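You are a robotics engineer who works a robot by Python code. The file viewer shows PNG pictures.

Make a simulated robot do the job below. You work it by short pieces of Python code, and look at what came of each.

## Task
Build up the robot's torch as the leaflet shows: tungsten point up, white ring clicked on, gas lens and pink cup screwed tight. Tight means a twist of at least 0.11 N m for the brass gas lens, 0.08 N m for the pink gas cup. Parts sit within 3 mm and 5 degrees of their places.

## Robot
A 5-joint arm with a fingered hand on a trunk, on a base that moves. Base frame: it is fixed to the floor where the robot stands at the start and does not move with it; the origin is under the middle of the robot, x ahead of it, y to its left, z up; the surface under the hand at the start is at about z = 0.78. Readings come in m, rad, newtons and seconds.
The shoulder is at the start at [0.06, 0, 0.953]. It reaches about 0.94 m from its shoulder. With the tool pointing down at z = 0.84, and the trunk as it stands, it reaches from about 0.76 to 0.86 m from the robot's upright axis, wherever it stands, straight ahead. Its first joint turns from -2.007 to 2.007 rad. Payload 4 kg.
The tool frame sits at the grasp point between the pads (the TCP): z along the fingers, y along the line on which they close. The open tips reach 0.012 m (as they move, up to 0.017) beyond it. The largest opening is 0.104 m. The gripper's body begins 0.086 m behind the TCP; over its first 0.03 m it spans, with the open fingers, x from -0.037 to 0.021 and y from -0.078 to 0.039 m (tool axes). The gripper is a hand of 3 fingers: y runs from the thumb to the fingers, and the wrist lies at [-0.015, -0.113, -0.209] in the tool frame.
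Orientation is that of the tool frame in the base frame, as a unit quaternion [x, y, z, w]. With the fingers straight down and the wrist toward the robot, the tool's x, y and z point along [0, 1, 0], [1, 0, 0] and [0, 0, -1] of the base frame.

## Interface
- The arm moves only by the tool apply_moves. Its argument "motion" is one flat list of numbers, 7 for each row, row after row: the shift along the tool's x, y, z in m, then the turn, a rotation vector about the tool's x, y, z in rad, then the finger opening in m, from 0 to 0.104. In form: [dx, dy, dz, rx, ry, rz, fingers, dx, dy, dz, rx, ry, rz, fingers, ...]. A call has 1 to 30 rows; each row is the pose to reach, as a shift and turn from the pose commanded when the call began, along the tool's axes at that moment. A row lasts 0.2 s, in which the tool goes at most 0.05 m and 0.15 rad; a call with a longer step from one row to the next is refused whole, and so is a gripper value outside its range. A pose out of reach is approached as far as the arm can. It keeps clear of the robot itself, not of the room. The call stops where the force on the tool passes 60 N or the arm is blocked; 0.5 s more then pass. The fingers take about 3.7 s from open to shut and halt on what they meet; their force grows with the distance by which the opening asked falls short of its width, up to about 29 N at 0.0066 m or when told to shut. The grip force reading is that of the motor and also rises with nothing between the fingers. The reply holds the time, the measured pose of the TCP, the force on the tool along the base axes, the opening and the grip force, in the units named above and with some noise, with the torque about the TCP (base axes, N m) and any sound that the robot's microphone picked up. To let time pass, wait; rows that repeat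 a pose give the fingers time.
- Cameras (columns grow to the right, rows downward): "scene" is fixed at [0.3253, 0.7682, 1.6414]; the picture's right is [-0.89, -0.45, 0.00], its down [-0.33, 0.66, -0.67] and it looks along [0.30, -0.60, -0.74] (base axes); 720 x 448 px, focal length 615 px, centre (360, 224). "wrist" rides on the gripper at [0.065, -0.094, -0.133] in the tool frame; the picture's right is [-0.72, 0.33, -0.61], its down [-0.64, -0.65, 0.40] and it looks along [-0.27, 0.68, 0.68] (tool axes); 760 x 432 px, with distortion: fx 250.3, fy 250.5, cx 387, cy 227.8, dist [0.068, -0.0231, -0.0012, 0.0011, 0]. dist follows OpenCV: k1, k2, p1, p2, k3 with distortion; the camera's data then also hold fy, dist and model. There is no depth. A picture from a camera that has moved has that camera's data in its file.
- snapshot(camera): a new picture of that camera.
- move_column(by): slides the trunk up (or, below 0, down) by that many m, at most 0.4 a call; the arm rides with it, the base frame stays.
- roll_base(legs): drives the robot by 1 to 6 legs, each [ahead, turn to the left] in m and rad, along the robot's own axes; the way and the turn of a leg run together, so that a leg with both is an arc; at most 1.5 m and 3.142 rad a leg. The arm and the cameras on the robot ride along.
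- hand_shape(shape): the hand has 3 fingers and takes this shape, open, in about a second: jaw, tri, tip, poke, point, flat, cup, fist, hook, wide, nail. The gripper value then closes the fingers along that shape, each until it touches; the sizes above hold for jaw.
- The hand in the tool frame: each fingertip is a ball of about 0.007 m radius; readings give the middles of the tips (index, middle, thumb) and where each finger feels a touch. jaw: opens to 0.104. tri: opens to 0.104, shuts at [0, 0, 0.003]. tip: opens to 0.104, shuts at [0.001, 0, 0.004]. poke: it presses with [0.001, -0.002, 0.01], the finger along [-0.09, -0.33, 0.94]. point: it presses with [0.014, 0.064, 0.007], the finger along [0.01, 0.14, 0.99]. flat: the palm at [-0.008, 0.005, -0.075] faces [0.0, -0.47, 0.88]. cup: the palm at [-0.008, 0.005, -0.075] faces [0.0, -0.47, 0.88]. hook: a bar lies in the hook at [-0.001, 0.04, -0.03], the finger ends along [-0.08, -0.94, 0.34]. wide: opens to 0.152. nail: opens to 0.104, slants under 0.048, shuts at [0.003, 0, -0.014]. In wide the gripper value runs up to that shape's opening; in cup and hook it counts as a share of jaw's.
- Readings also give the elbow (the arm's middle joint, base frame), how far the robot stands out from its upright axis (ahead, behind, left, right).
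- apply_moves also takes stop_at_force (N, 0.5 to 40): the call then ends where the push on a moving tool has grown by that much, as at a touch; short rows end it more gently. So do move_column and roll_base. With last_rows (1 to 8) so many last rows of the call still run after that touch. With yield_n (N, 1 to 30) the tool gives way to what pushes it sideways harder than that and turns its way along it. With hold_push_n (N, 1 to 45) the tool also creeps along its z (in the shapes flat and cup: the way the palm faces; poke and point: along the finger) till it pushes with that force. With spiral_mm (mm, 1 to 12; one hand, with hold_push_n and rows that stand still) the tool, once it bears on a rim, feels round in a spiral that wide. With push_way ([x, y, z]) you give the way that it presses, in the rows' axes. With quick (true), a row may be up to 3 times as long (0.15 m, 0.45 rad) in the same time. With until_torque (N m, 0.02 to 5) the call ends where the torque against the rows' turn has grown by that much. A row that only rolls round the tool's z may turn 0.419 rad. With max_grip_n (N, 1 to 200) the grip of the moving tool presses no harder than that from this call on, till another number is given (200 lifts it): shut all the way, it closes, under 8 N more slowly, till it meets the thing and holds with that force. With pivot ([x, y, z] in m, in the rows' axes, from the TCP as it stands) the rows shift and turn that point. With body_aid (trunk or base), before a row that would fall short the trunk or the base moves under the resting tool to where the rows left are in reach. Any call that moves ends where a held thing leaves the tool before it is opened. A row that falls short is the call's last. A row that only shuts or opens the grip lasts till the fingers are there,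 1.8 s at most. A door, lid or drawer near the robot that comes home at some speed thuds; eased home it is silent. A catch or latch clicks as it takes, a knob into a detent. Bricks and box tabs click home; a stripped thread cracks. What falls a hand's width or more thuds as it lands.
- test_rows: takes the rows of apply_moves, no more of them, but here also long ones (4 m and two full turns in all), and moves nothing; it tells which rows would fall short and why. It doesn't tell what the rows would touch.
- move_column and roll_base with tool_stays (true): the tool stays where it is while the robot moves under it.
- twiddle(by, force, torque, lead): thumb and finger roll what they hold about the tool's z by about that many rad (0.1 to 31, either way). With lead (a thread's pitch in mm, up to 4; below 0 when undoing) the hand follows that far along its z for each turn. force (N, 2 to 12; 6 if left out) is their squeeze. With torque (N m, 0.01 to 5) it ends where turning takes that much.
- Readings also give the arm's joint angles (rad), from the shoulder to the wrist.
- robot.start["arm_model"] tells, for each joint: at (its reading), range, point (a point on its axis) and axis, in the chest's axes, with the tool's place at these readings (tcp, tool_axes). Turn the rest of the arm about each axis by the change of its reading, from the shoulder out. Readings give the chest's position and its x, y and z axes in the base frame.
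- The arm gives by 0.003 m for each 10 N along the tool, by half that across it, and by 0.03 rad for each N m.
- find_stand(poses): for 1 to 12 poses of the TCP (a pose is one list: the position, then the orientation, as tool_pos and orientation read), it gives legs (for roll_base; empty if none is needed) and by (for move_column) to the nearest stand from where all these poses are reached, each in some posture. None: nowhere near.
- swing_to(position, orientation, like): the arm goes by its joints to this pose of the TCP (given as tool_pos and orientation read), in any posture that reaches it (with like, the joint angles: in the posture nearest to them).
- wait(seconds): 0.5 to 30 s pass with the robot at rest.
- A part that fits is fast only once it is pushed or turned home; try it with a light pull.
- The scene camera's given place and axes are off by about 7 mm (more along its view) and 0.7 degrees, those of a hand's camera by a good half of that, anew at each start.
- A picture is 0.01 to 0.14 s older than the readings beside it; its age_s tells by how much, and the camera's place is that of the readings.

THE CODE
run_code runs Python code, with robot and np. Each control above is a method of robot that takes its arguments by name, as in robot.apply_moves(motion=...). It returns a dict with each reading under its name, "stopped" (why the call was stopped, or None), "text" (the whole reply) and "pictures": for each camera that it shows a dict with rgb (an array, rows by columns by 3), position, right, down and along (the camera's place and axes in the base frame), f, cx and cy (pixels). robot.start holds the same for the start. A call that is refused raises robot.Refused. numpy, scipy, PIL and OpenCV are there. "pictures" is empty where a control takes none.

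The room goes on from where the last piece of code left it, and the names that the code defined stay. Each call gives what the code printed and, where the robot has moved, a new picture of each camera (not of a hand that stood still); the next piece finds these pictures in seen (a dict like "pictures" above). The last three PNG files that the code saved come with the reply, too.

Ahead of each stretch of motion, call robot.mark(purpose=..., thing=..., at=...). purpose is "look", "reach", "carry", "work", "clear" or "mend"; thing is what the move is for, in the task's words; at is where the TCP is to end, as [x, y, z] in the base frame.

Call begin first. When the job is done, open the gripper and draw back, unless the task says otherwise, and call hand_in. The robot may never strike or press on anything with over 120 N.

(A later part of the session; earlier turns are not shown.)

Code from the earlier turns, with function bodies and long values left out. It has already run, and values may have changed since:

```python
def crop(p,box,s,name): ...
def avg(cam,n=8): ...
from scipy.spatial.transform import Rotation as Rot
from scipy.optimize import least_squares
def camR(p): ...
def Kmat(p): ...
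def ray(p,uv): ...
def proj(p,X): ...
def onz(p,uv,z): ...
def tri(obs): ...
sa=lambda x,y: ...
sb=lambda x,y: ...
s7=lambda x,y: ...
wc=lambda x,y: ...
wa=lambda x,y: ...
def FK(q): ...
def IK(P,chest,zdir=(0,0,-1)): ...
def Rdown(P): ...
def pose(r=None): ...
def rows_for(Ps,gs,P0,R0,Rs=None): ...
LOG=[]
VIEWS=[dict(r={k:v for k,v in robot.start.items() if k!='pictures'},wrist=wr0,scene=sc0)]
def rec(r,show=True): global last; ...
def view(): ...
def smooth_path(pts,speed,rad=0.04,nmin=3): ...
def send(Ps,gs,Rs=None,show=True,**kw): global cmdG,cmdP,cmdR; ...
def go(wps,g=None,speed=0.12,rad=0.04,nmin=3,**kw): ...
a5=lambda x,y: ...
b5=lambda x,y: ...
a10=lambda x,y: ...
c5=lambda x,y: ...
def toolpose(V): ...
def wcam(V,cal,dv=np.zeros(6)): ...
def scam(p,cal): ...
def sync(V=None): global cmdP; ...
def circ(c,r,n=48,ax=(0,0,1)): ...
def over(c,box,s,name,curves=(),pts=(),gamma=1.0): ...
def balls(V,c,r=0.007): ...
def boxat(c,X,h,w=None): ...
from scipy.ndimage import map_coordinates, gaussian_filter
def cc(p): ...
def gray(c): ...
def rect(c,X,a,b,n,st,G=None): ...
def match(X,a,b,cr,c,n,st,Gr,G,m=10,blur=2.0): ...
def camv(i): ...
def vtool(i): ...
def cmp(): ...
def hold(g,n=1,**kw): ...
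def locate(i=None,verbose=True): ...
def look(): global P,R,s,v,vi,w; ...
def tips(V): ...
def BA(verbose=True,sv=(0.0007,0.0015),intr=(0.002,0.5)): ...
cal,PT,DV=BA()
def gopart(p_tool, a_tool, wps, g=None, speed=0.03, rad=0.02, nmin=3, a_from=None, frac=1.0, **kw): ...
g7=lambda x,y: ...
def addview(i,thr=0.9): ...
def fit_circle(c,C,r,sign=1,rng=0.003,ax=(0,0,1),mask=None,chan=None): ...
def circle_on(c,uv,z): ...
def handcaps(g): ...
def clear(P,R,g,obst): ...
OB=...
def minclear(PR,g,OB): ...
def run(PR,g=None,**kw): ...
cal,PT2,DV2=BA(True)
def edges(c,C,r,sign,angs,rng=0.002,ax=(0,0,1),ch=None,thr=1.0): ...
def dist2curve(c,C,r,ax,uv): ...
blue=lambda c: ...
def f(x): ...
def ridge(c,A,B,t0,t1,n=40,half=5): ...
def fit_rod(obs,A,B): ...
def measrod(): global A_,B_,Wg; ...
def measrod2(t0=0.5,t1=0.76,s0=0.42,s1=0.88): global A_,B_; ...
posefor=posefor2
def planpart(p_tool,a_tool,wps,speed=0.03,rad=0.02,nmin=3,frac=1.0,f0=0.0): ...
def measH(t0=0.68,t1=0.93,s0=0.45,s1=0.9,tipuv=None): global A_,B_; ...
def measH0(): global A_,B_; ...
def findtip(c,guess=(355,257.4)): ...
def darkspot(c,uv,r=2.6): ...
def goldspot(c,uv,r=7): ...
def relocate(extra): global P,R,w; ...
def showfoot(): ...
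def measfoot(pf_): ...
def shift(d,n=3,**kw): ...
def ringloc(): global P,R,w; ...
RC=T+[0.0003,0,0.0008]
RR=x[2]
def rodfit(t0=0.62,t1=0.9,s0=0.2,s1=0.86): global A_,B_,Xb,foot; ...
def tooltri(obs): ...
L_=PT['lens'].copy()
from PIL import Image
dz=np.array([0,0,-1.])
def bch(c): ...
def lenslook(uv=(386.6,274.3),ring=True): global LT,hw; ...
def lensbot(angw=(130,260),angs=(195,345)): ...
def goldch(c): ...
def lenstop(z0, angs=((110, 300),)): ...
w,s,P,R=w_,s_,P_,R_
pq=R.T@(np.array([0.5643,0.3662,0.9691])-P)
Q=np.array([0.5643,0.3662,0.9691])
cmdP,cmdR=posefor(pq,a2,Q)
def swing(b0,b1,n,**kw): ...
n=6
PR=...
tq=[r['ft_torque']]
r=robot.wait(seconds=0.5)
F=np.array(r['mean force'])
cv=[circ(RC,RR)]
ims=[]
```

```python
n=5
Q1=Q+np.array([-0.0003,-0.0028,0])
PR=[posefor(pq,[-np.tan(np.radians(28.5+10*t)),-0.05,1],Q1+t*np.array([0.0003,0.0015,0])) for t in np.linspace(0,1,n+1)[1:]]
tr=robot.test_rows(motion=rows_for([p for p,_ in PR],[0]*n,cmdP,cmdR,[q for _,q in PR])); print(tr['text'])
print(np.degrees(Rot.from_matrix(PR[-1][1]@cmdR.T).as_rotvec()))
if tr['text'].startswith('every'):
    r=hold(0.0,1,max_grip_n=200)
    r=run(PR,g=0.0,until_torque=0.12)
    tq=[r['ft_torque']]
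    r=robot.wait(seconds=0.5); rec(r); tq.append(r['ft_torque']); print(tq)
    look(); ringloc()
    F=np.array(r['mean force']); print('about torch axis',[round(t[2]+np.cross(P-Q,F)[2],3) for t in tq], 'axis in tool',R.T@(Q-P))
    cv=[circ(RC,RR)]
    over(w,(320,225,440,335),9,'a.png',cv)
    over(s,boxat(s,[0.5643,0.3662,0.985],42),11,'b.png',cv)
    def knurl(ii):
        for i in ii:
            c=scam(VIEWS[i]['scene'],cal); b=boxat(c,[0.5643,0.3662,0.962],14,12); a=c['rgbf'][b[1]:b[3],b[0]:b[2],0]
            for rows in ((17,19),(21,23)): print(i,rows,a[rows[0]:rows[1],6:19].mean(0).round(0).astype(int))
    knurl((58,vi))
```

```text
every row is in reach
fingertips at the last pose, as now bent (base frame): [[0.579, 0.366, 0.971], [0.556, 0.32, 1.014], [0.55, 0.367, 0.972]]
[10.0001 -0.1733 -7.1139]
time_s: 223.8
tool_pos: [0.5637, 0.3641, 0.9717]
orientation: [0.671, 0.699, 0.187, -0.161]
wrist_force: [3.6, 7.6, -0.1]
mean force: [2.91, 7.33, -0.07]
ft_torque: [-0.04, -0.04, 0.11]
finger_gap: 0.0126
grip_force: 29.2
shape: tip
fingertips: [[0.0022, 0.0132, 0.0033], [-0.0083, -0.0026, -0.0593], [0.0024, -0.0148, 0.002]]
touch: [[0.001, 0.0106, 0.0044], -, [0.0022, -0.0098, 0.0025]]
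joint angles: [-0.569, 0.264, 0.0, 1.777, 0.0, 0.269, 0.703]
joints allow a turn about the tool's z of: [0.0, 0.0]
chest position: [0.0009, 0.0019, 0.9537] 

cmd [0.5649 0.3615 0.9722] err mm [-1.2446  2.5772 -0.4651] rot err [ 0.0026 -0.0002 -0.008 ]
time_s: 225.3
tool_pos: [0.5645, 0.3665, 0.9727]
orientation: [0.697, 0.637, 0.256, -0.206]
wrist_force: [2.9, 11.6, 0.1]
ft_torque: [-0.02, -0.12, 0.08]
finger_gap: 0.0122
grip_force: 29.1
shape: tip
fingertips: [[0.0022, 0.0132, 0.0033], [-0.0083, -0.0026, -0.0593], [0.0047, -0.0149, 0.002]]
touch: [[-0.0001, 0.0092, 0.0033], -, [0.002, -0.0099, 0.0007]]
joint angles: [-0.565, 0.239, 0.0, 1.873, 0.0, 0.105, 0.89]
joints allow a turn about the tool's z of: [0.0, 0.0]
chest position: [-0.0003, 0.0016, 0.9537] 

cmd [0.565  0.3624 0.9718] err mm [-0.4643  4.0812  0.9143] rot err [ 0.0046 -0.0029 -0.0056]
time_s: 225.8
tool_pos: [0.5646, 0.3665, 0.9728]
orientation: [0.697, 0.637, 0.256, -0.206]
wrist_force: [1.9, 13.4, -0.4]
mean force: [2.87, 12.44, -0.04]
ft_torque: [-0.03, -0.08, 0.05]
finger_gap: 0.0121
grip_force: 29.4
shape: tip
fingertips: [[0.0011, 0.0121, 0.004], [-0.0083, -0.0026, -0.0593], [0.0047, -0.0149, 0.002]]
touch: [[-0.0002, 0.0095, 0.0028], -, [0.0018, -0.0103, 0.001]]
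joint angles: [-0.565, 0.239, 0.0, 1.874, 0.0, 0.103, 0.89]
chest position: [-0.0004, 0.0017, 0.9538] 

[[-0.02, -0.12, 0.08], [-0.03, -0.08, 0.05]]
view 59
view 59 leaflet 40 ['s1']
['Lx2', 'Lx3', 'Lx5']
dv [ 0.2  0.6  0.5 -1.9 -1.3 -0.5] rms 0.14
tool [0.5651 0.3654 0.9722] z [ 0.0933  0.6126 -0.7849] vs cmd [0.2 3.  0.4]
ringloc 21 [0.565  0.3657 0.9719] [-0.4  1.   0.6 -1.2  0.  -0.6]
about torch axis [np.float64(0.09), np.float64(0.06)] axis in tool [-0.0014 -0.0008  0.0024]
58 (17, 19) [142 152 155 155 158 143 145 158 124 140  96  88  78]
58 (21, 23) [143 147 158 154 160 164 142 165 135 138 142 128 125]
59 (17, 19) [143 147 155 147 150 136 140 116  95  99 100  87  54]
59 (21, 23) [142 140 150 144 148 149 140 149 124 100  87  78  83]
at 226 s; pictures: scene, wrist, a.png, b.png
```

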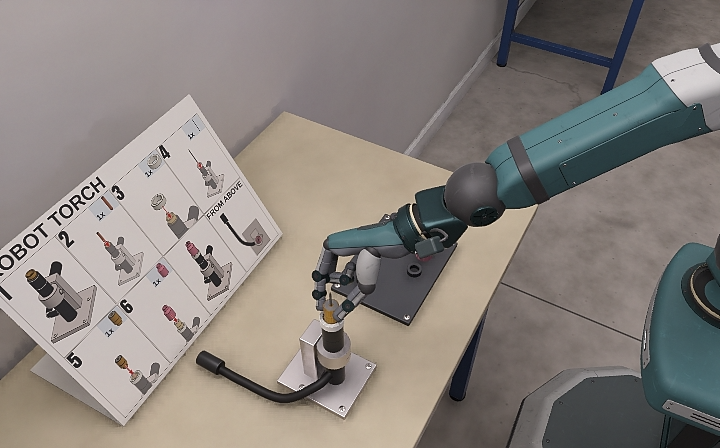

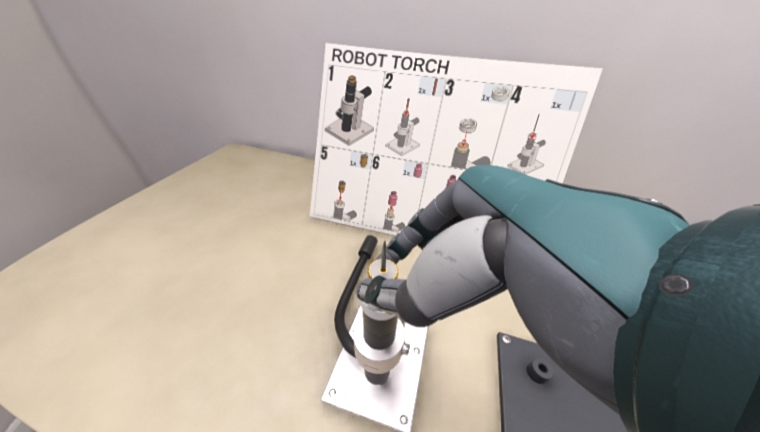

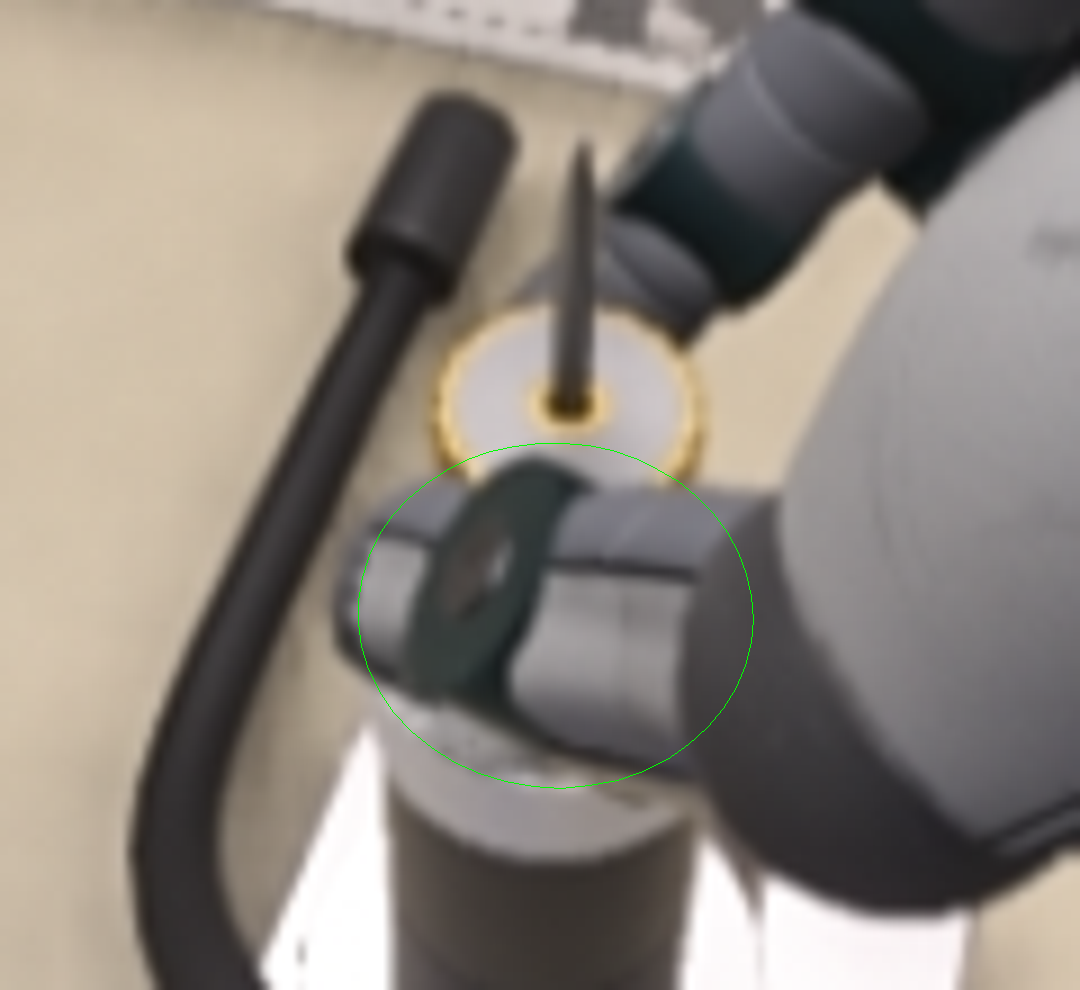

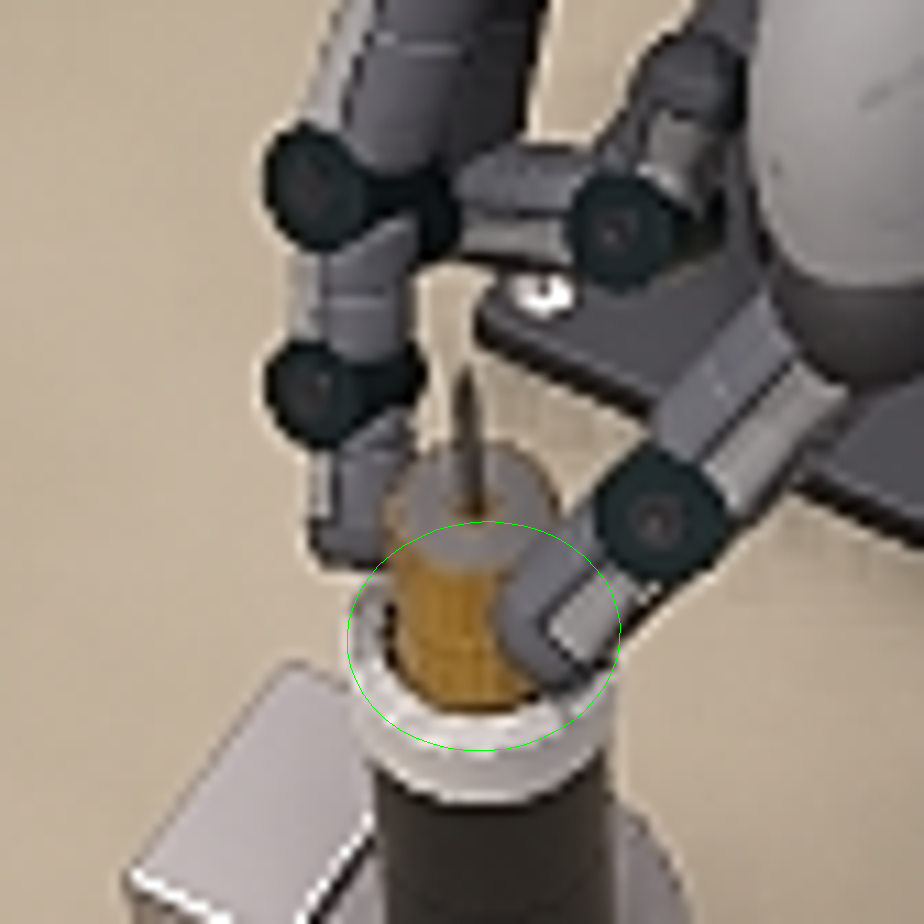

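```python
pq=np.array([0.0002,-0.0005,0.0036]); Q=np.array([0.5643,0.3662,0.9695])
PR=[(cmdP,cmdR)]
n=9
for t in np.linspace(0,1,n+1)[1:]:
    PR.append(posefor(pq,[-np.tan(np.radians(38.5-36.5*t)),-0.05,1],Q+(1-t)*np.array([0,-0.0005,0])))
r=run(PR,g=0.026)
look(); ringloc(); print('axis in tool',R.T@(Q-P))
LT=lenstop(0.977); knurl((54,55,vi))
cv=[circ(LT,0.0086),circ(RC,RR)]
over(w,(320,225,440,335),9,'a.png',cv,[LT])
over(s,boxat(s,[0.5643,0.3662,0.985],42),11,'b.png',cv,[LT])
```

```text
time_s: 230.2
tool_pos: [0.5649, 0.3659, 0.9751]
orientation: [0.485, 0.874, 0.028, -0.002]
wrist_force: [-0.6, 0.0, 0.1]
ft_torque: [0.02, 0.0, 0.01]
finger_gap: 0.0269
grip_force: 0.1
shape: tip
fingertips: [[0.0003, 0.0207, 0.0043], [-0.009, -0.0034, -0.0469], [-0.0004, -0.0217, 0.0021]]
joint angles: [-0.6, 0.349, 0.0, 1.559, 0.0, 0.539, 0.052]
joints allow a turn about the tool's z of: [0.0, 0.0]
chest position: [0.0001, 0.0006, 0.9535] 

cmd [0.5647 0.3661 0.9731] err mm [ 0.1564 -0.1918  1.9887] rot err [ 0.003  -0.0041 -0.0023]
view 60
view 60 leaflet 9 ['s1']
['Lx1', 'Lx2', 'Lx3', 'Lx4', 'Lx5', 'Lx6', 'Lx7']
dv [-0.3 -0.1  1.4 -1.  -1.5 -0.8] rms 0.09
tool [0.5644 0.365  0.9747] z [ 0.0206  0.0527 -0.9984] vs cmd [-0.3 -1.1  1.6]
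ringloc 29 [0.5642 0.3656 0.9747] [-1.  -0.8  1.3 -2.6  0.4 -2.3]
axis in tool [0.0003 0.0002 0.0053]
lens top [0.5642 0.3666 0.9776] 0.0087 0.14 39 36 tool [ 0.001   0.0007 -0.0028]
54 (17, 19) [132 123 152 140 153 150 153 151 154 122 150 142 110]
54 (21, 23) [120 102 150 129 142 140 144 145 139 129 140 139 129]
55 (17, 19) [ 95 142 134 156 146 152 150 159 138 151 119 133 126]
55 (21, 23) [104 133 140 142 146 150 138 151 138 140 139 144 140]
60 (17, 19) [126 143 134 152 148 147 150 157 128 150 132 128 127]
60 (21, 23) [110 133 139 142 147 150 139 153 132 140 144 138 136]
at 230 s; pictures: scene, wrist, a.png, b.png
```

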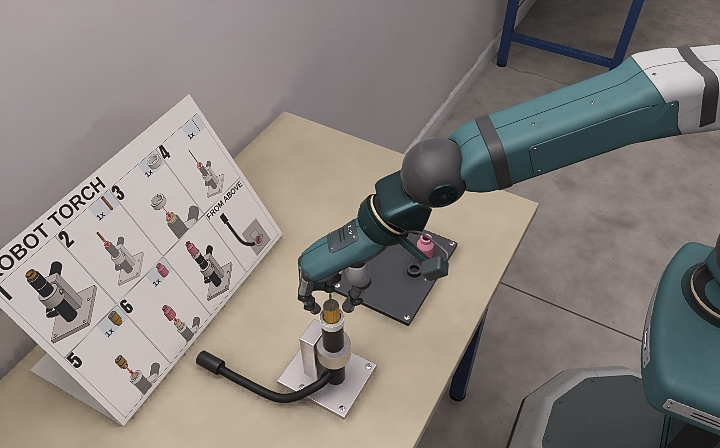

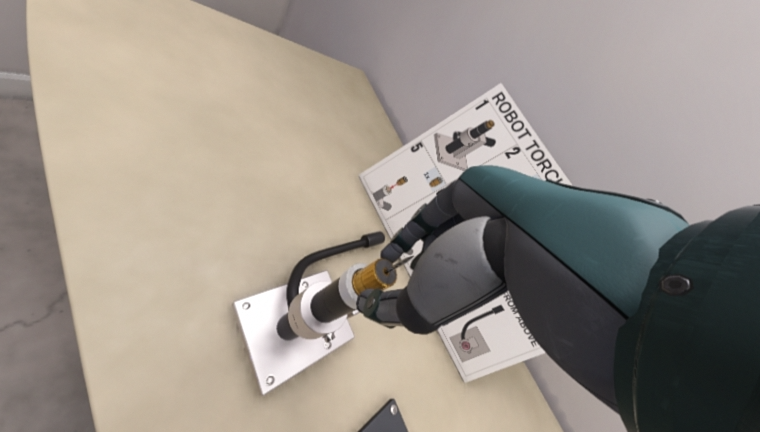

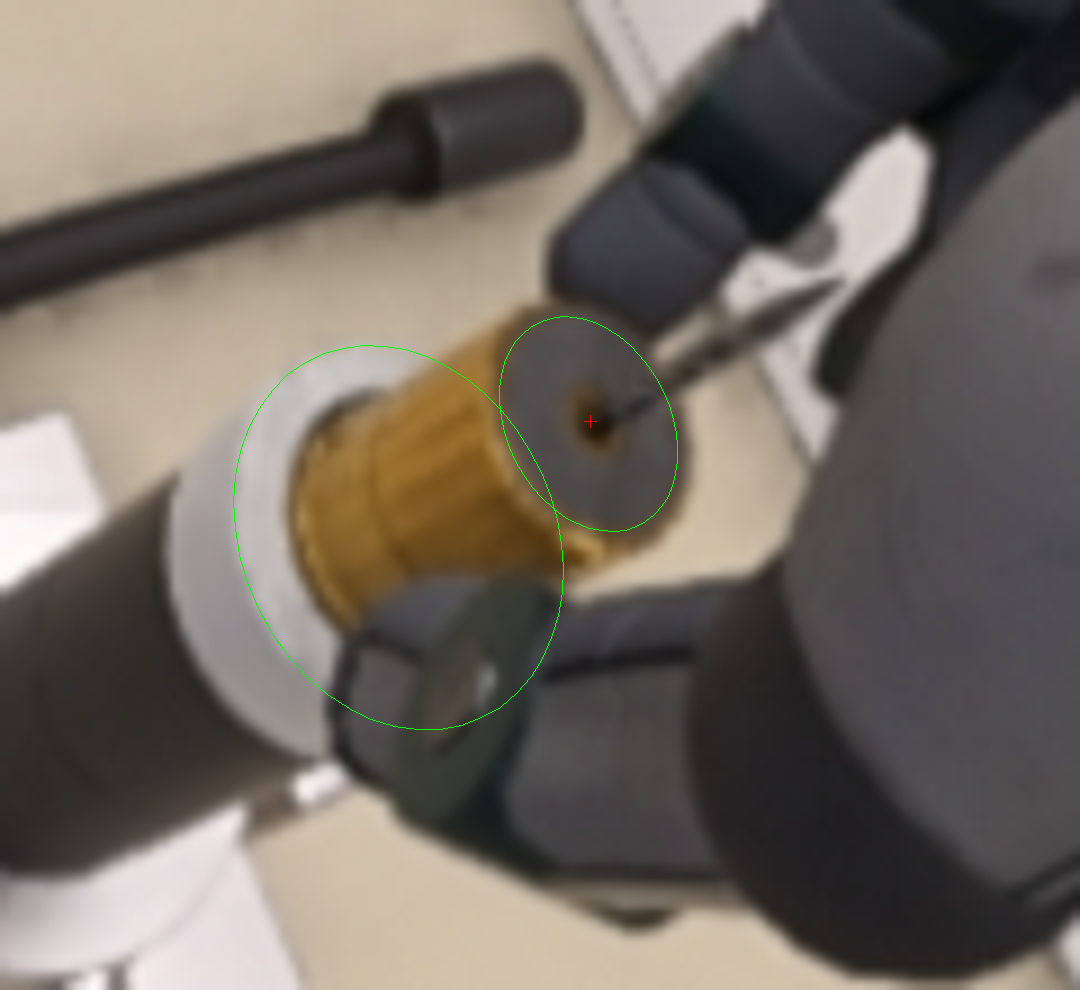

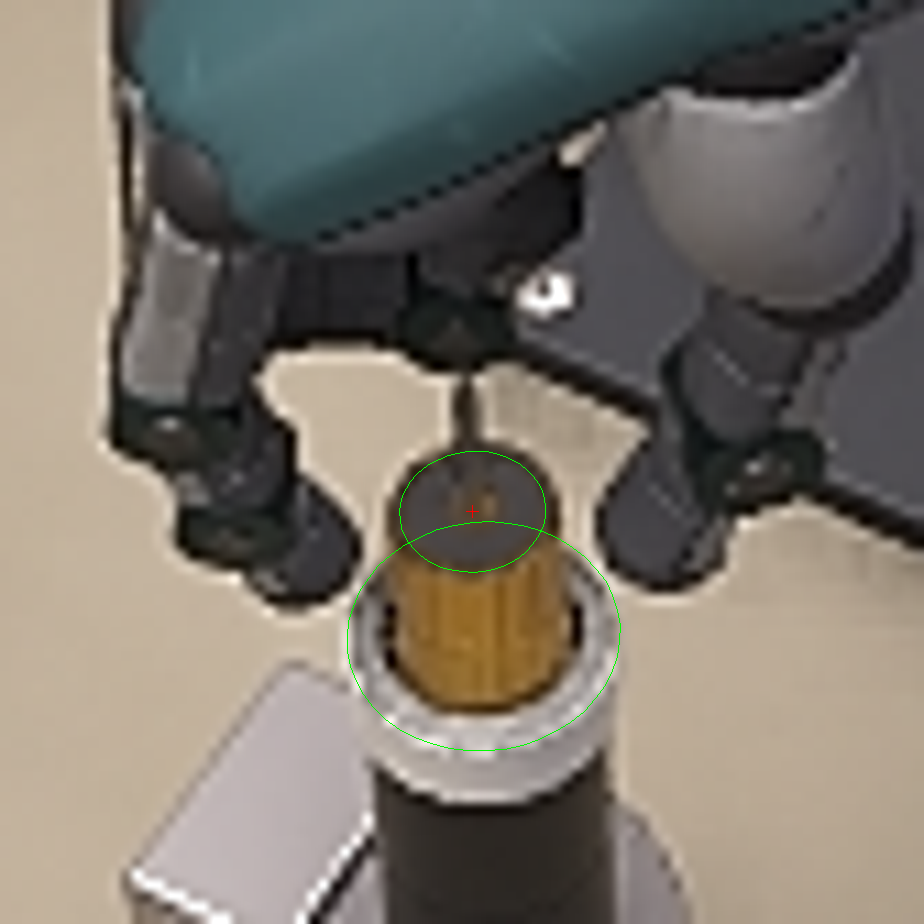

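```python
r=hold(0.0,1,max_grip_n=19)
PR=[posefor(pq,[-np.tan(np.radians(2+10.4*t)),-0.05,1],Q+t*np.array([0,-0.0003,0])) for t in (0.5,1)]
print([Rot.from_matrix(a.T@b).magnitude() for a,b in ((cmdR,PR[0][1]),(PR[0][1],PR[1][1]))])
r=run(PR,g=0.0,until_torque=0.14)
look(); ringloc(); print('axis in tool',R.T@(Q-P)); knurl((55,56,vi))
over(w,(320,225,440,335),9,'a.png')
over(s,boxat(s,[0.5643,0.3662,0.985],42),11,'b.png')
```

```text
time_s: 231.5
tool_pos: [0.5648, 0.3644, 0.9747]
orientation: [0.486, 0.873, 0.03, -0.003]
wrist_force: [1.9, -1.4, -0.3]
mean force: [0.52, -0.39, -0.02]
ft_torque: [0.02, -0.01, -0.13]
finger_gap: 0.0132
grip_force: 19.1
shape: tip
fingertips: [[0.0059, 0.0136, 0.0045], [-0.0088, -0.0037, -0.0516], [0.0008, -0.0151, 0.0023]]
touch: [[0.006, 0.0105, 0.0041], -, [0.001, -0.0096, 0.0029]]
joint angles: [-0.599, 0.349, 0.0, 1.56, 0.0, 0.538, 0.056]
joints allow a turn about the tool's z of: [0.0, 0.0]
chest position: [0.0002, 0.0005, 0.9535] 

cmd [0.5647 0.3661 0.9731] err mm [ 0.0564 -1.6918  1.5887] rot err [ 0.0004 -0.0005  0.0005]
[0.14668073691063174, 0.14247793777194062]
time_s: 232.4
tool_pos: [0.5639, 0.3675, 0.9739]
orientation: [0.577, 0.809, 0.082, -0.073]
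wrist_force: [-0.1, 2.8, 0.1]
ft_torque: [-0.03, 0.03, 0.18]
finger_gap: 0.0124
grip_force: 19.3
shape: tip
fingertips: [[0.0005, 0.014, 0.005], [-0.0094, -0.0031, -0.0572], [-0.0031, -0.0138, 0.0028]]
touch: [[-0.0008, 0.0116, 0.0036], -, [-0.0021, -0.0095, 0.0028]]
joint angles: [-0.588, 0.325, 0.0, 1.614, 0.0, 0.478, 0.33]
joints allow a turn about the tool's z of: [0.0, 0.0]
chest position: [-0.0, 0.0007, 0.9535] 

cmd [0.5649 0.3651 0.973 ] err mm [-1.018   2.4153  0.9067] rot err [ 0.0017 -0.0014 -0.0061]
view 61
view 61 leaflet 16 ['s1']
['Lx1', 'Lx2', 'Lx3', 'Lx5', 'Lx6', 'Lx7']
dv [-0.5  0.4 -1.   1.7  1.9 -0.6] rms 0.25
tool [0.5635 0.3667 0.9744] z [-0.0218  0.2181 -0.9757] vs cmd [-1.4  1.6  1.4]
ringloc 30 [0.5633 0.367  0.9741] [-1.4  0.4 -0.8  1.6  4.1 -1.3]
axis in tool [-0.0021  0.0004  0.0043]
55 (17, 19) [ 95 142 134 156 146 152 150 159 138 151 119 133 126]
55 (21, 23) [104 133 140 142 146 150 138 151 138 140 139 144 140]
56 (17, 19) [110 148 129 157 152 148 151 157 142 148 130 138 128]
56 (21, 23) [109 142 147 144 151 157 144 154 146 145 148 148 145]
61 (17, 19) [123 146 137 155 156 148 150 160 130 147 134 124 115]
61 (21, 23) [117 148 144 147 157 164 146 158 135 148 145 135 139]
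at 232 s; pictures: scene, wrist, a.png, b.png
```

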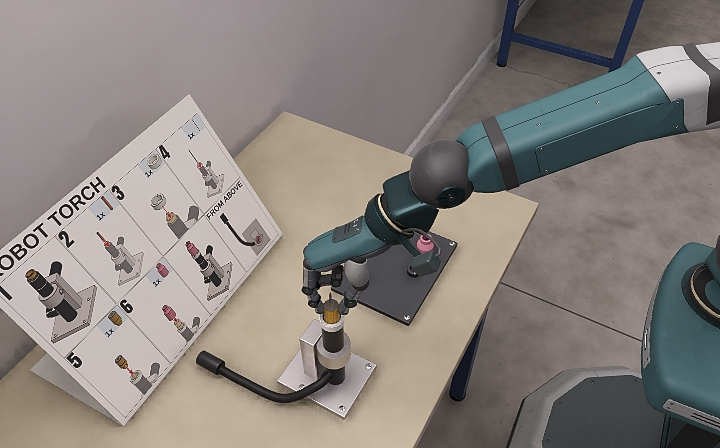

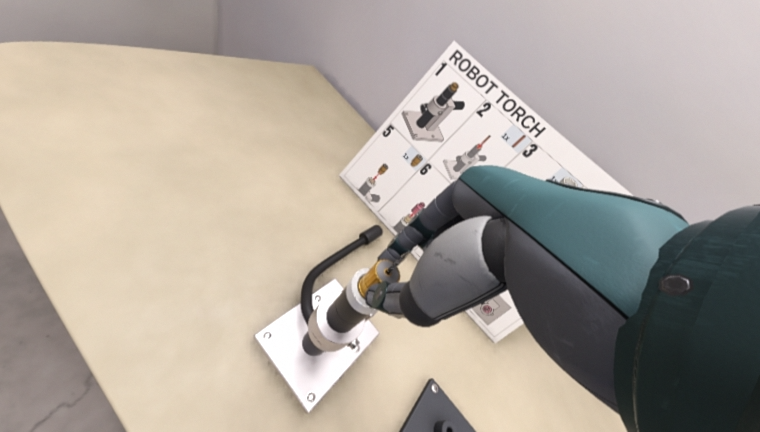

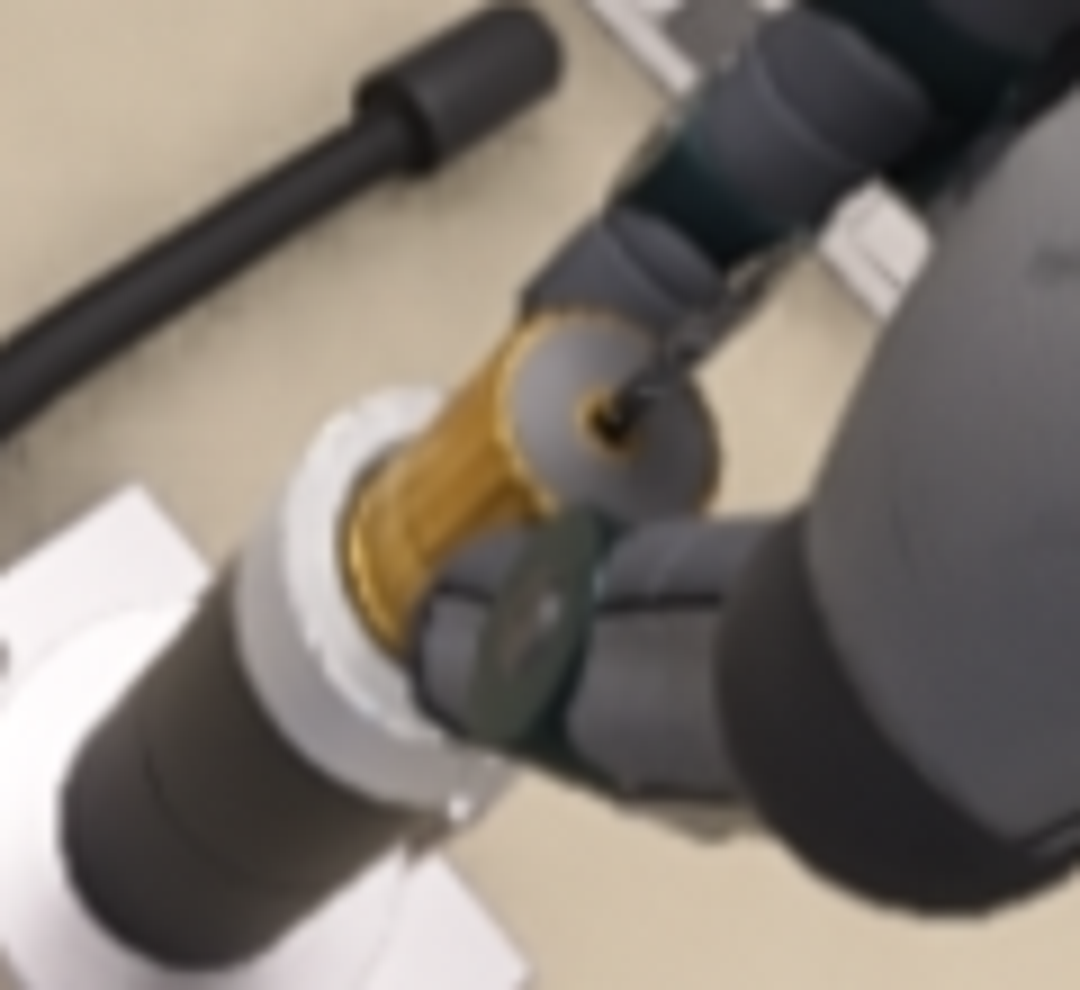

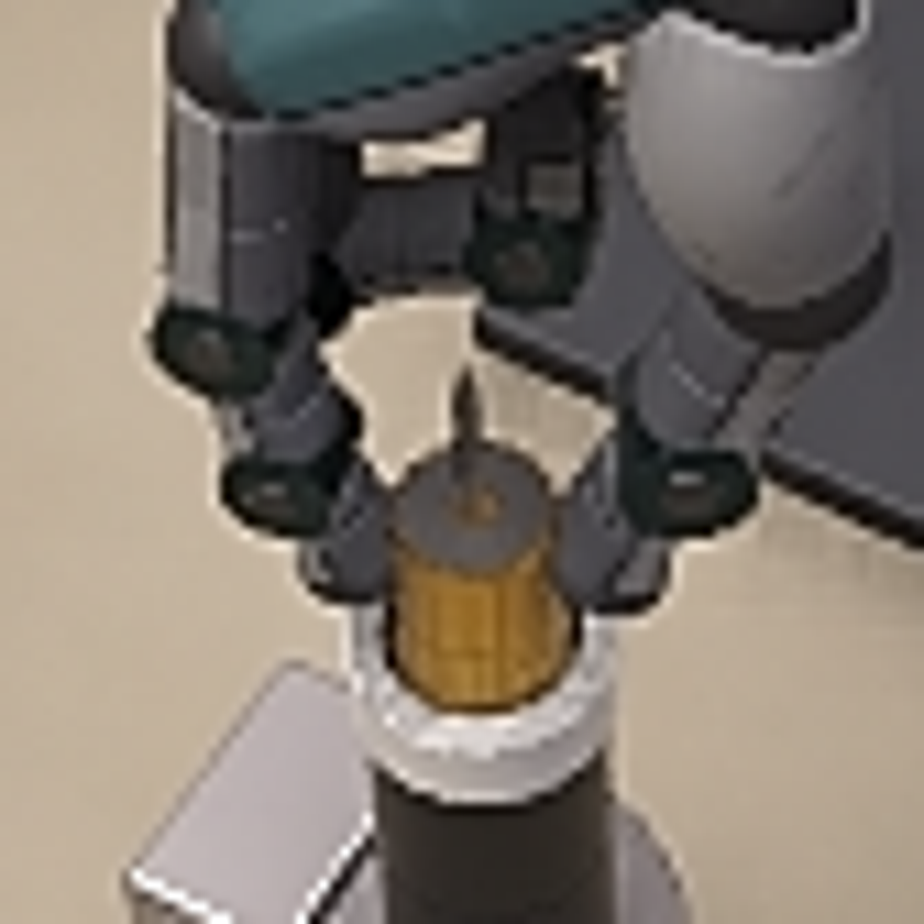

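```python
C_=PT['cup']; print(C_)
s60=scam(VIEWS[60]['scene'],cal)
cv=[circ(C_,0.0095),circ(C_+dz*0.047,0.0147)]
over(s60,boxat(s60,C_+dz*0.023,22),20,'a.png',cv,[C_])
best=[]
for i in range(len(VIEWS)):
    try:
        c=camv(i); u=proj(c,C_+dz*0.02)[0]; d=C_-c['position']
        if 20<u[0]<740 and 20<u[1]<420 and d@c['along']>0:
            a=c['rgbf'][max(0,int(u[1])-50):int(u[1])+50,max(0,int(u[0])-50):int(u[0])+50]; m=((a[:,:,0]-a[:,:,1])>35)&((a[:,:,2]-a[:,:,1])>5)
            best.append((int(m.sum()),i,round(float(np.linalg.norm(d)),3),round(float(np.degrees(np.arcsin(-d[2]/np.linalg.norm(d)))))))
    except Exception as e: pass
best.sort(reverse=True); print(best[:20])
for n_,(_,i,_,_) in zip('bc',best[:2]):
    c=camv(i); over(c,boxat(c,C_+dz*0.023,50),9,n_+'.png',cv,[C_])
print(sorted(set((l['finger_gap'],tuple(l['fingertips'][1])) for l in LOG if l.get('shape')=='tip' and l['finger_gap']>0.025)))
```

```text
[0.534  0.0845 0.8364]
[(3433, 8, 0.163, 54), (3312, 9, 0.163, 54), (2384, 10, 0.181, 46), (2280, 13, 0.187, 47), (2247, 12, 0.172, 42), (2237, 11, 0.172, 42), (1507, 26, 0.225, 77), (1495, 25, 0.225, 77), (1487, 23, 0.224, 78), (1471, 20, 0.227, 77), (1459, 22, 0.225, 77), (1453, 21, 0.227, 77), (1356, 19, 0.237, 78), (1242, 28, 0.253, 79), (1237, 27, 0.253, 79), (1168, 24, 0.259, 79), (1014, 47, 0.183, 41), (972, 44, 0.29, 60), (940, 48, 0.183, 41), (891, 45, 0.194, 45)]
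[(0.0251, (-0.0082, -0.0022, -0.0549)), (0.0255, (-0.008, -0.0018, -0.0572)), (0.0269, (-0.009, -0.0034, -0.0469)), (0.0276, (-0.008, -0.0018, -0.0572)), (0.0305, (-0.0095, -0.0028, -0.0475)), (0.0333, (-0.0091, -0.003, -0.0466)), (0.0377, (-0.0098, -0.0031, -0.0471)), (0.0405, (-0.0086, -0.0045, -0.0468)), (0.0406, (-0.0086, -0.0045, -0.0468)), (0.0446, (-0.0093, -0.0039, -0.0483)), (0.0981, (-0.0087, -0.0022, -0.0449)), (0.1034, (-0.0092, -0.0031, -0.042))]
at 232 s; pictures: a.png, b.png, c.png
```

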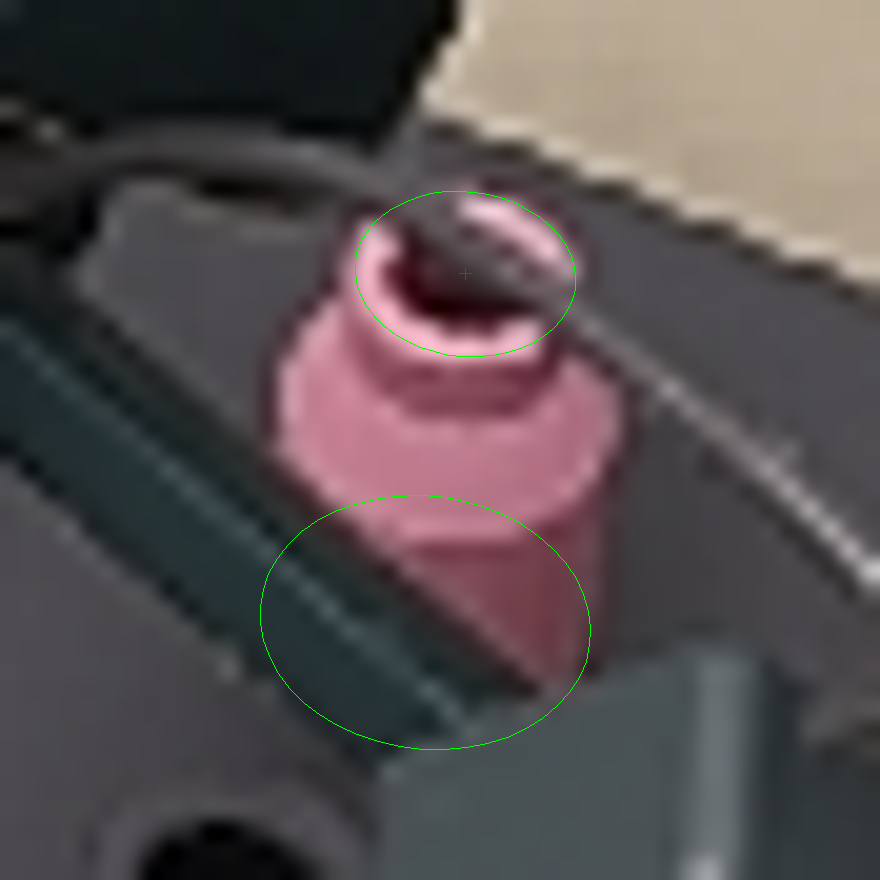

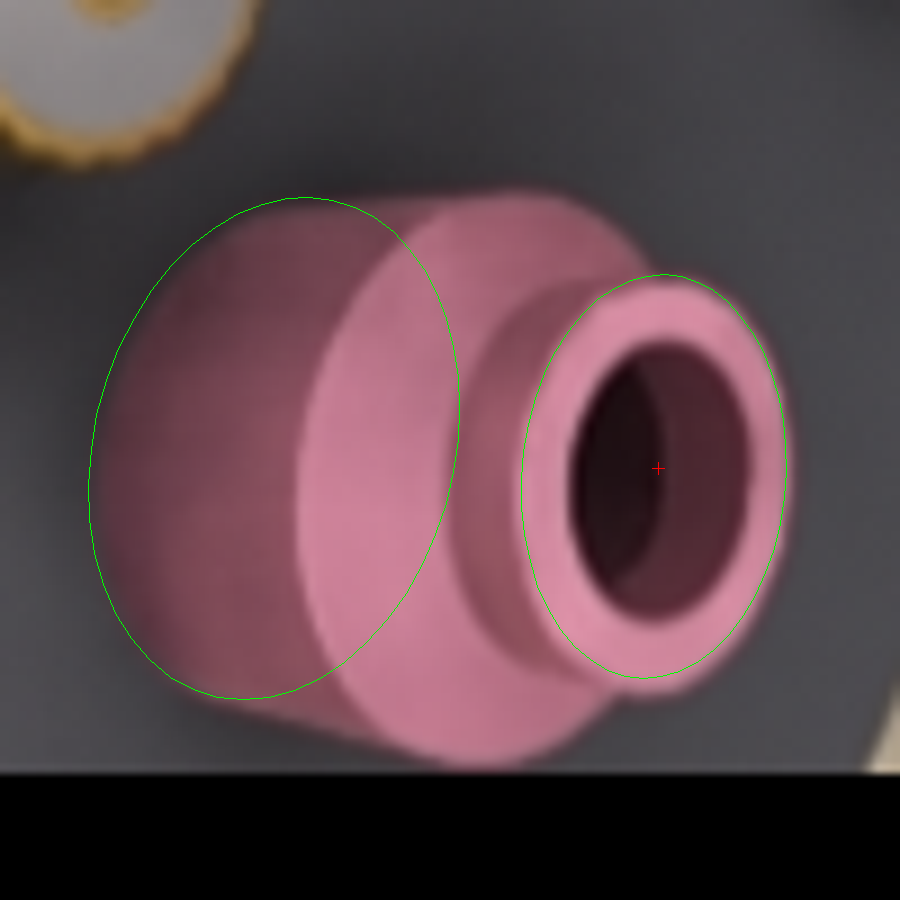

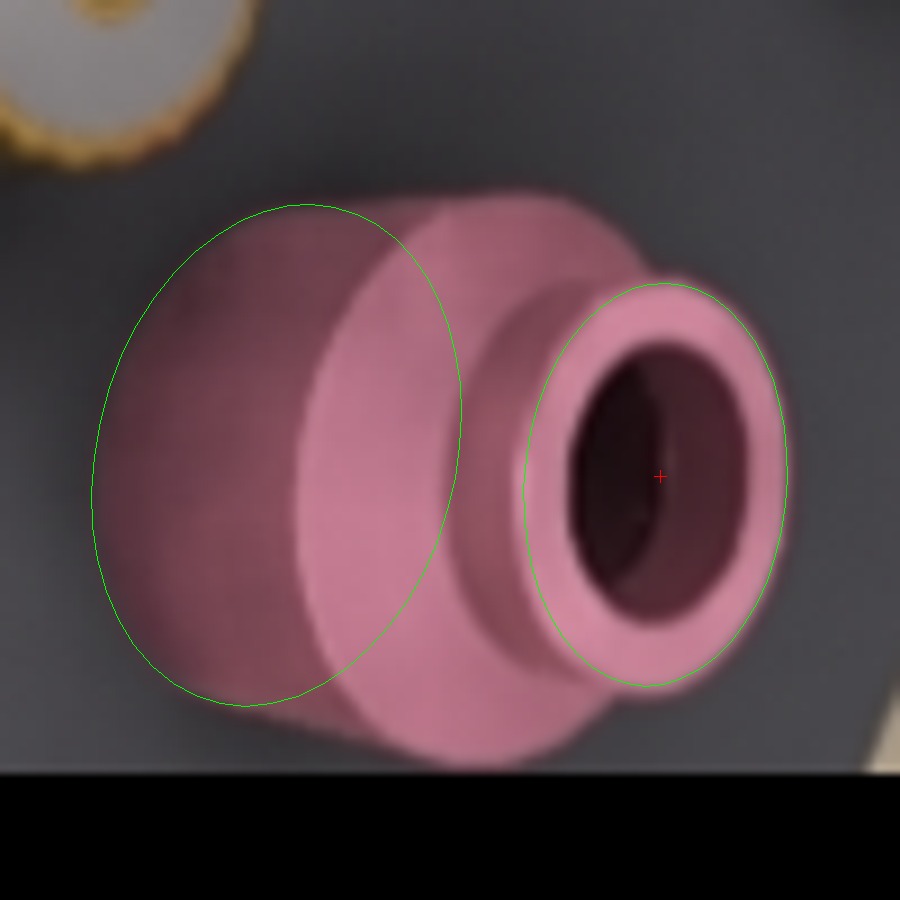

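```python
c=camv(9)
def fitring(c,C,r,sign,angs,fixr=None,ch=None,rng=0.002):
    C=np.array(C,float)
    for it in range(3):
        e=edges(c,C,r,sign,angs,rng=rng,ch=ch,thr=0.3)
        so=least_squares(lambda x:np.r_[dist2curve(c,np.r_[C[:2],x[0]],x[1],(0,0,1),e),(x[1]-(fixr or r))/(0.00002 if fixr else 0.01)],[C[2],r],x_scale=1e-3,loss='soft_l1',f_scale=0.3); C[2],r=so.x
    return C[2],r,len(e),np.std(so.fun)
red=c['rgbf'][:,:,0]
print('top',fitring(c,C_,0.0098,1,[(-80,80)],ch=red))
print('neck base',fitring(c,C_+dz*0.008,0.0098,-1,[(130,230)],fixr=0.0098,ch=red,rng=0.001))
print('shoulder',fitring(c,C_+dz*0.019,0.0148,1,[(70,260)],ch=red))
print('bottom',fitring(c,C_+dz*0.047,0.0148,1,[(100,260)],ch=red))
s49=scam(VIEWS[49]['scene'],cal)
cv=[circ(C_,0.0098),circ(C_+dz*0.019,0.0148),circ(C_+dz*0.047,0.0148)]
over(s49,boxat(s49,C_+dz*0.023,22),20,'a.png',cv,[C_])
c=camv(47); over(c,boxat(c,C_+dz*0.023,45),10,'b.png',cv,[C_])
```

```text
top (np.float64(0.8363231527106493), np.float64(0.009594528727783833), 30, np.float64(0.14711874693885507))
neck base (np.float64(0.8279759340699252), np.float64(0.00980002259769164), 15, np.float64(0.080939251905164))
shoulder (np.float64(0.8191615675929773), np.float64(0.014797974041759254), 38, np.float64(0.9085988901387001))
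bottom (np.float64(0.7903057916534142), np.float64(0.014694177326689654), 30, np.float64(0.2754161805393572))
at 232 s; pictures: a.png, b.png
```

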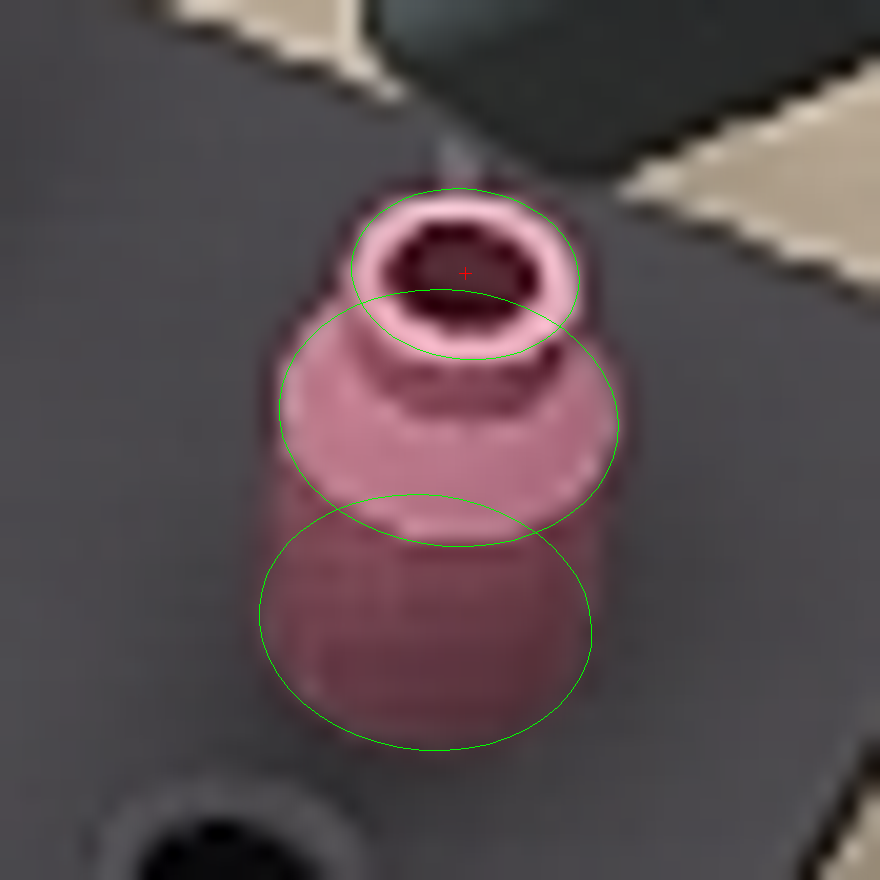

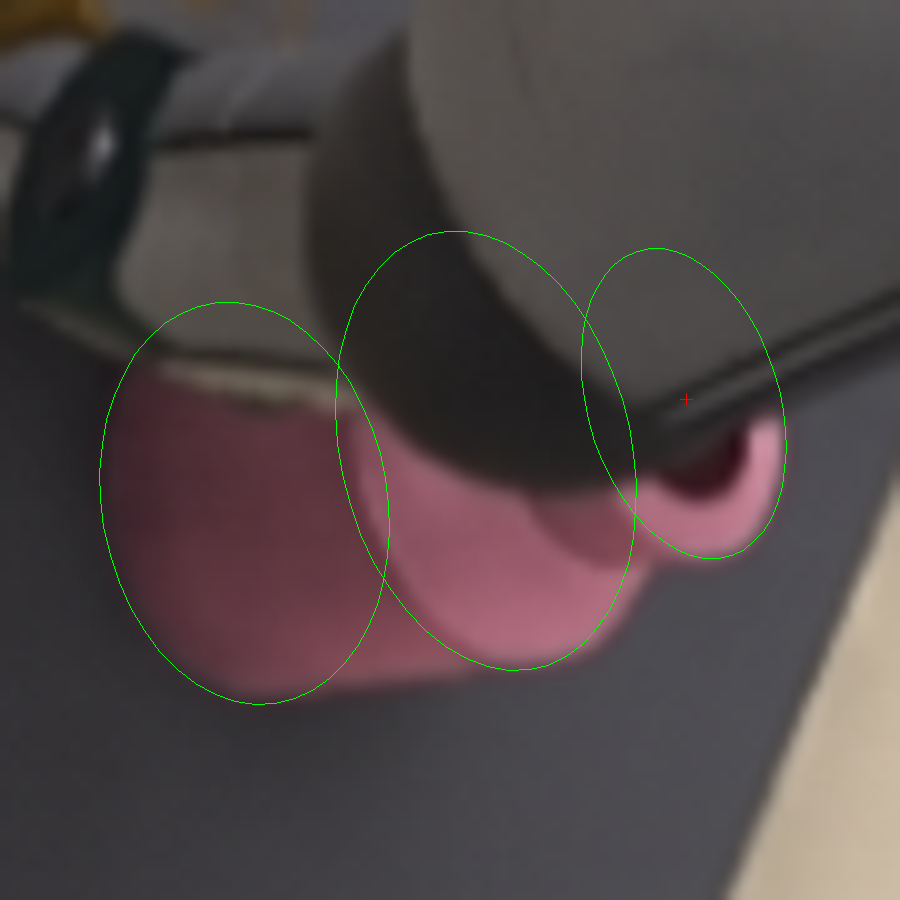

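```python
robot.mark(purpose='clear',thing='brass gas lens',at=[0.564,0.36,1.025])
C_=np.array([0.5341,0.0846,0.8364]); a3=np.array([0,-0.02,1.]); pc=np.array([0.0,-0.0004,0.0035]); G_c=C_+dz*0.023
r=hold(0.030,1,show=False)
PR=planpart(pc,a3,[[0.5643,0.364,1.03],[0.556,0.29,1.02],G_c+[0,0,0.075],G_c+[0,0,0.005]],speed=0.03,rad=0.025,frac=0.6,f0=0.12)
print(len(PR)); print(np.array([p for p,_ in PR]))
# clearance of the finger balls from the rod
for p_,r_ in PR[:12]:
    print(r_.T@(np.array([0.564,0.3662,1.0069])-p_))
```

```text
30
[[0.5649 0.365  0.977 ]
 [0.5649 0.3648 0.9832]
 [0.5649 0.3646 0.9914]
 [0.5648 0.3643 1.0015]
 [0.5648 0.3637 1.0132]
 [0.5642 0.3585 1.0253]
 [0.5627 0.3453 1.0305]
 [0.5609 0.3296 1.0289]
 [0.559  0.3129 1.0266]
 [0.5571 0.2956 1.0227]
 [0.5552 0.2784 1.0156]
 [0.5534 0.262  1.0057]
 [0.5516 0.2454 0.9951]
 [0.5498 0.2286 0.9843]
 [0.548  0.2117 0.9734]
 [0.5462 0.1948 0.9625]
 [0.5444 0.1779 0.9517]
 [0.5426 0.1613 0.941 ]
 [0.5409 0.1451 0.9306]
 [0.5392 0.1294 0.9205]
 [0.5376 0.1143 0.9109]
 [0.5361 0.1003 0.9014]
 [0.535  0.0901 0.8893]
 [0.5345 0.0853 0.8755]
 [0.5344 0.0846 0.8622]
 [0.5344 0.0846 0.8504]
 [0.5344 0.0846 0.8404]
 [0.5344 0.0846 0.8321]
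 [0.5344 0.0846 0.8259]
 [0.5344 0.0846 0.8219]]
[ 0.0078  0.001  -0.0289]
[ 0.0067  0.0008 -0.0228]
[ 0.0051  0.0004 -0.0147]
[ 0.0032  0.0001 -0.0048]
[ 0.0012 -0.0003  0.0068]
[0.0033 0.0013 0.0196]
[0.0144 0.0066 0.0273]
[0.0292 0.0132 0.0284]
[0.0451 0.0203 0.0284]
[0.0619 0.0276 0.0262]
[0.079  0.0349 0.0202]
[0.0954 0.0421 0.0105]
at 234 s; pictures: scene, wrist
```

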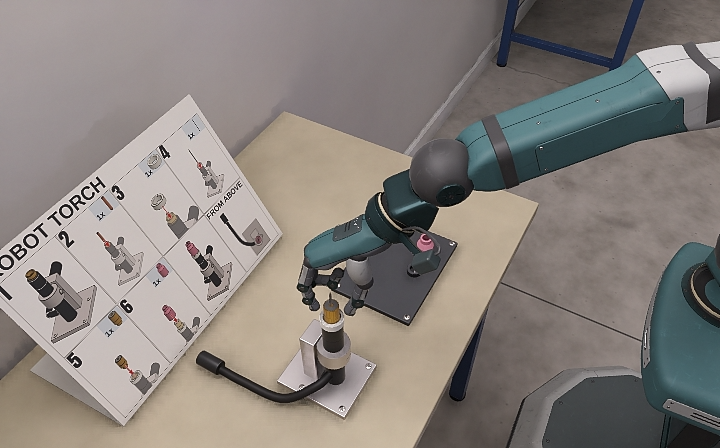

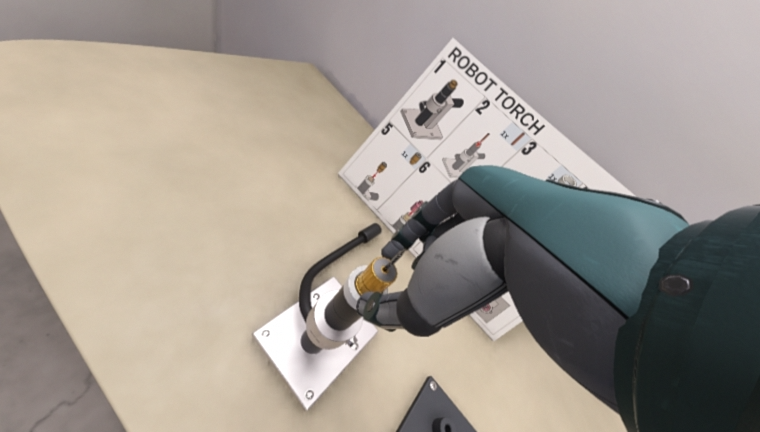

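```python
mc=minclear(PR[10:]+[posefor(pc,a3,G_c)],0.046,{k:OB[k] for k in ('Wh','holder')}); print(mc)
assert min(mc.values())>0.004
robot.mark(purpose='reach',thing='pink gas cup',at=[0.5344,0.0846,0.817])
r=run(PR,g=0.046)
look()
def cupcv(C,ax=(0,0,1)):
    ax=np.array(ax,float); return [circ(C,0.0096,ax=ax),circ(C-ax*0.0175,0.0147,ax=ax),circ(C-ax*0.0465,0.0147,ax=ax)]
print('cup axis in tool',R.T@(G_c-P))
over(w,(330,220,450,340),8,'a.png',cupcv(C_),[C_])
over(s,boxat(s,C_,42),11,'b.png',cupcv(C_),[C_])
over(s,boxat(s,[0.5643,0.3662,0.97],36),12,'c.png'); knurl((60,vi))
```

```text
{'Wh': 20.6, 'holder': 78.3}
time_s: 240.1
tool_pos: [0.534, 0.084, 0.824]
orientation: [0.654, 0.757, 0.007, 0.007]
wrist_force: [0.4, 0.1, 0.3]
ft_torque: [0.01, -0.02, 0.0]
finger_gap: 0.0457
grip_force: 0.2
shape: tip
fingertips: [[-0.0007, 0.0295, 0.0042], [-0.009, -0.0022, -0.0479], [-0.0001, -0.0305, 0.0033]]
joint angles: [-0.145, 0.206, 0.0, 2.234, 0.0, 0.037, 0.0]
joints allow a turn about the tool's z of: [0.0, 0.0]
chest position: [0.0001, 0.0005, 0.9535] 

cmd [0.5344 0.0846 0.8219] err mm [-0.4266 -0.6465  2.0927] rot err [ 0.0003 -0.0014 -0.0045]
view 62
view 62 leaflet 1 ['s1', 's3', 's4']
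[]
dv [-0.1 -0.2  0.1 -1.9 -2.3 -0.2] rms 0.22
tool [0.5338 0.0835 0.8241] z [ 0.0147  0.0041 -0.9999] vs cmd [-0.6 -1.1  2.2]
cup axis in tool [0.001  0.0002 0.0107]
60 (17, 19) [126 143 134 152 148 147 150 157 128 150 132 128 127]
60 (21, 23) [110 133 139 142 147 150 139 153 132 140 144 138 136]
62 (17, 19) [157 144 162 164 152 161 161 169 146 158 162 142 145]
62 (21, 23) [148 150 160 158 168 178 155 170 153 156 159 152 156]
at 240 s; pictures: scene, wrist, a.png, b.png, c.png
```

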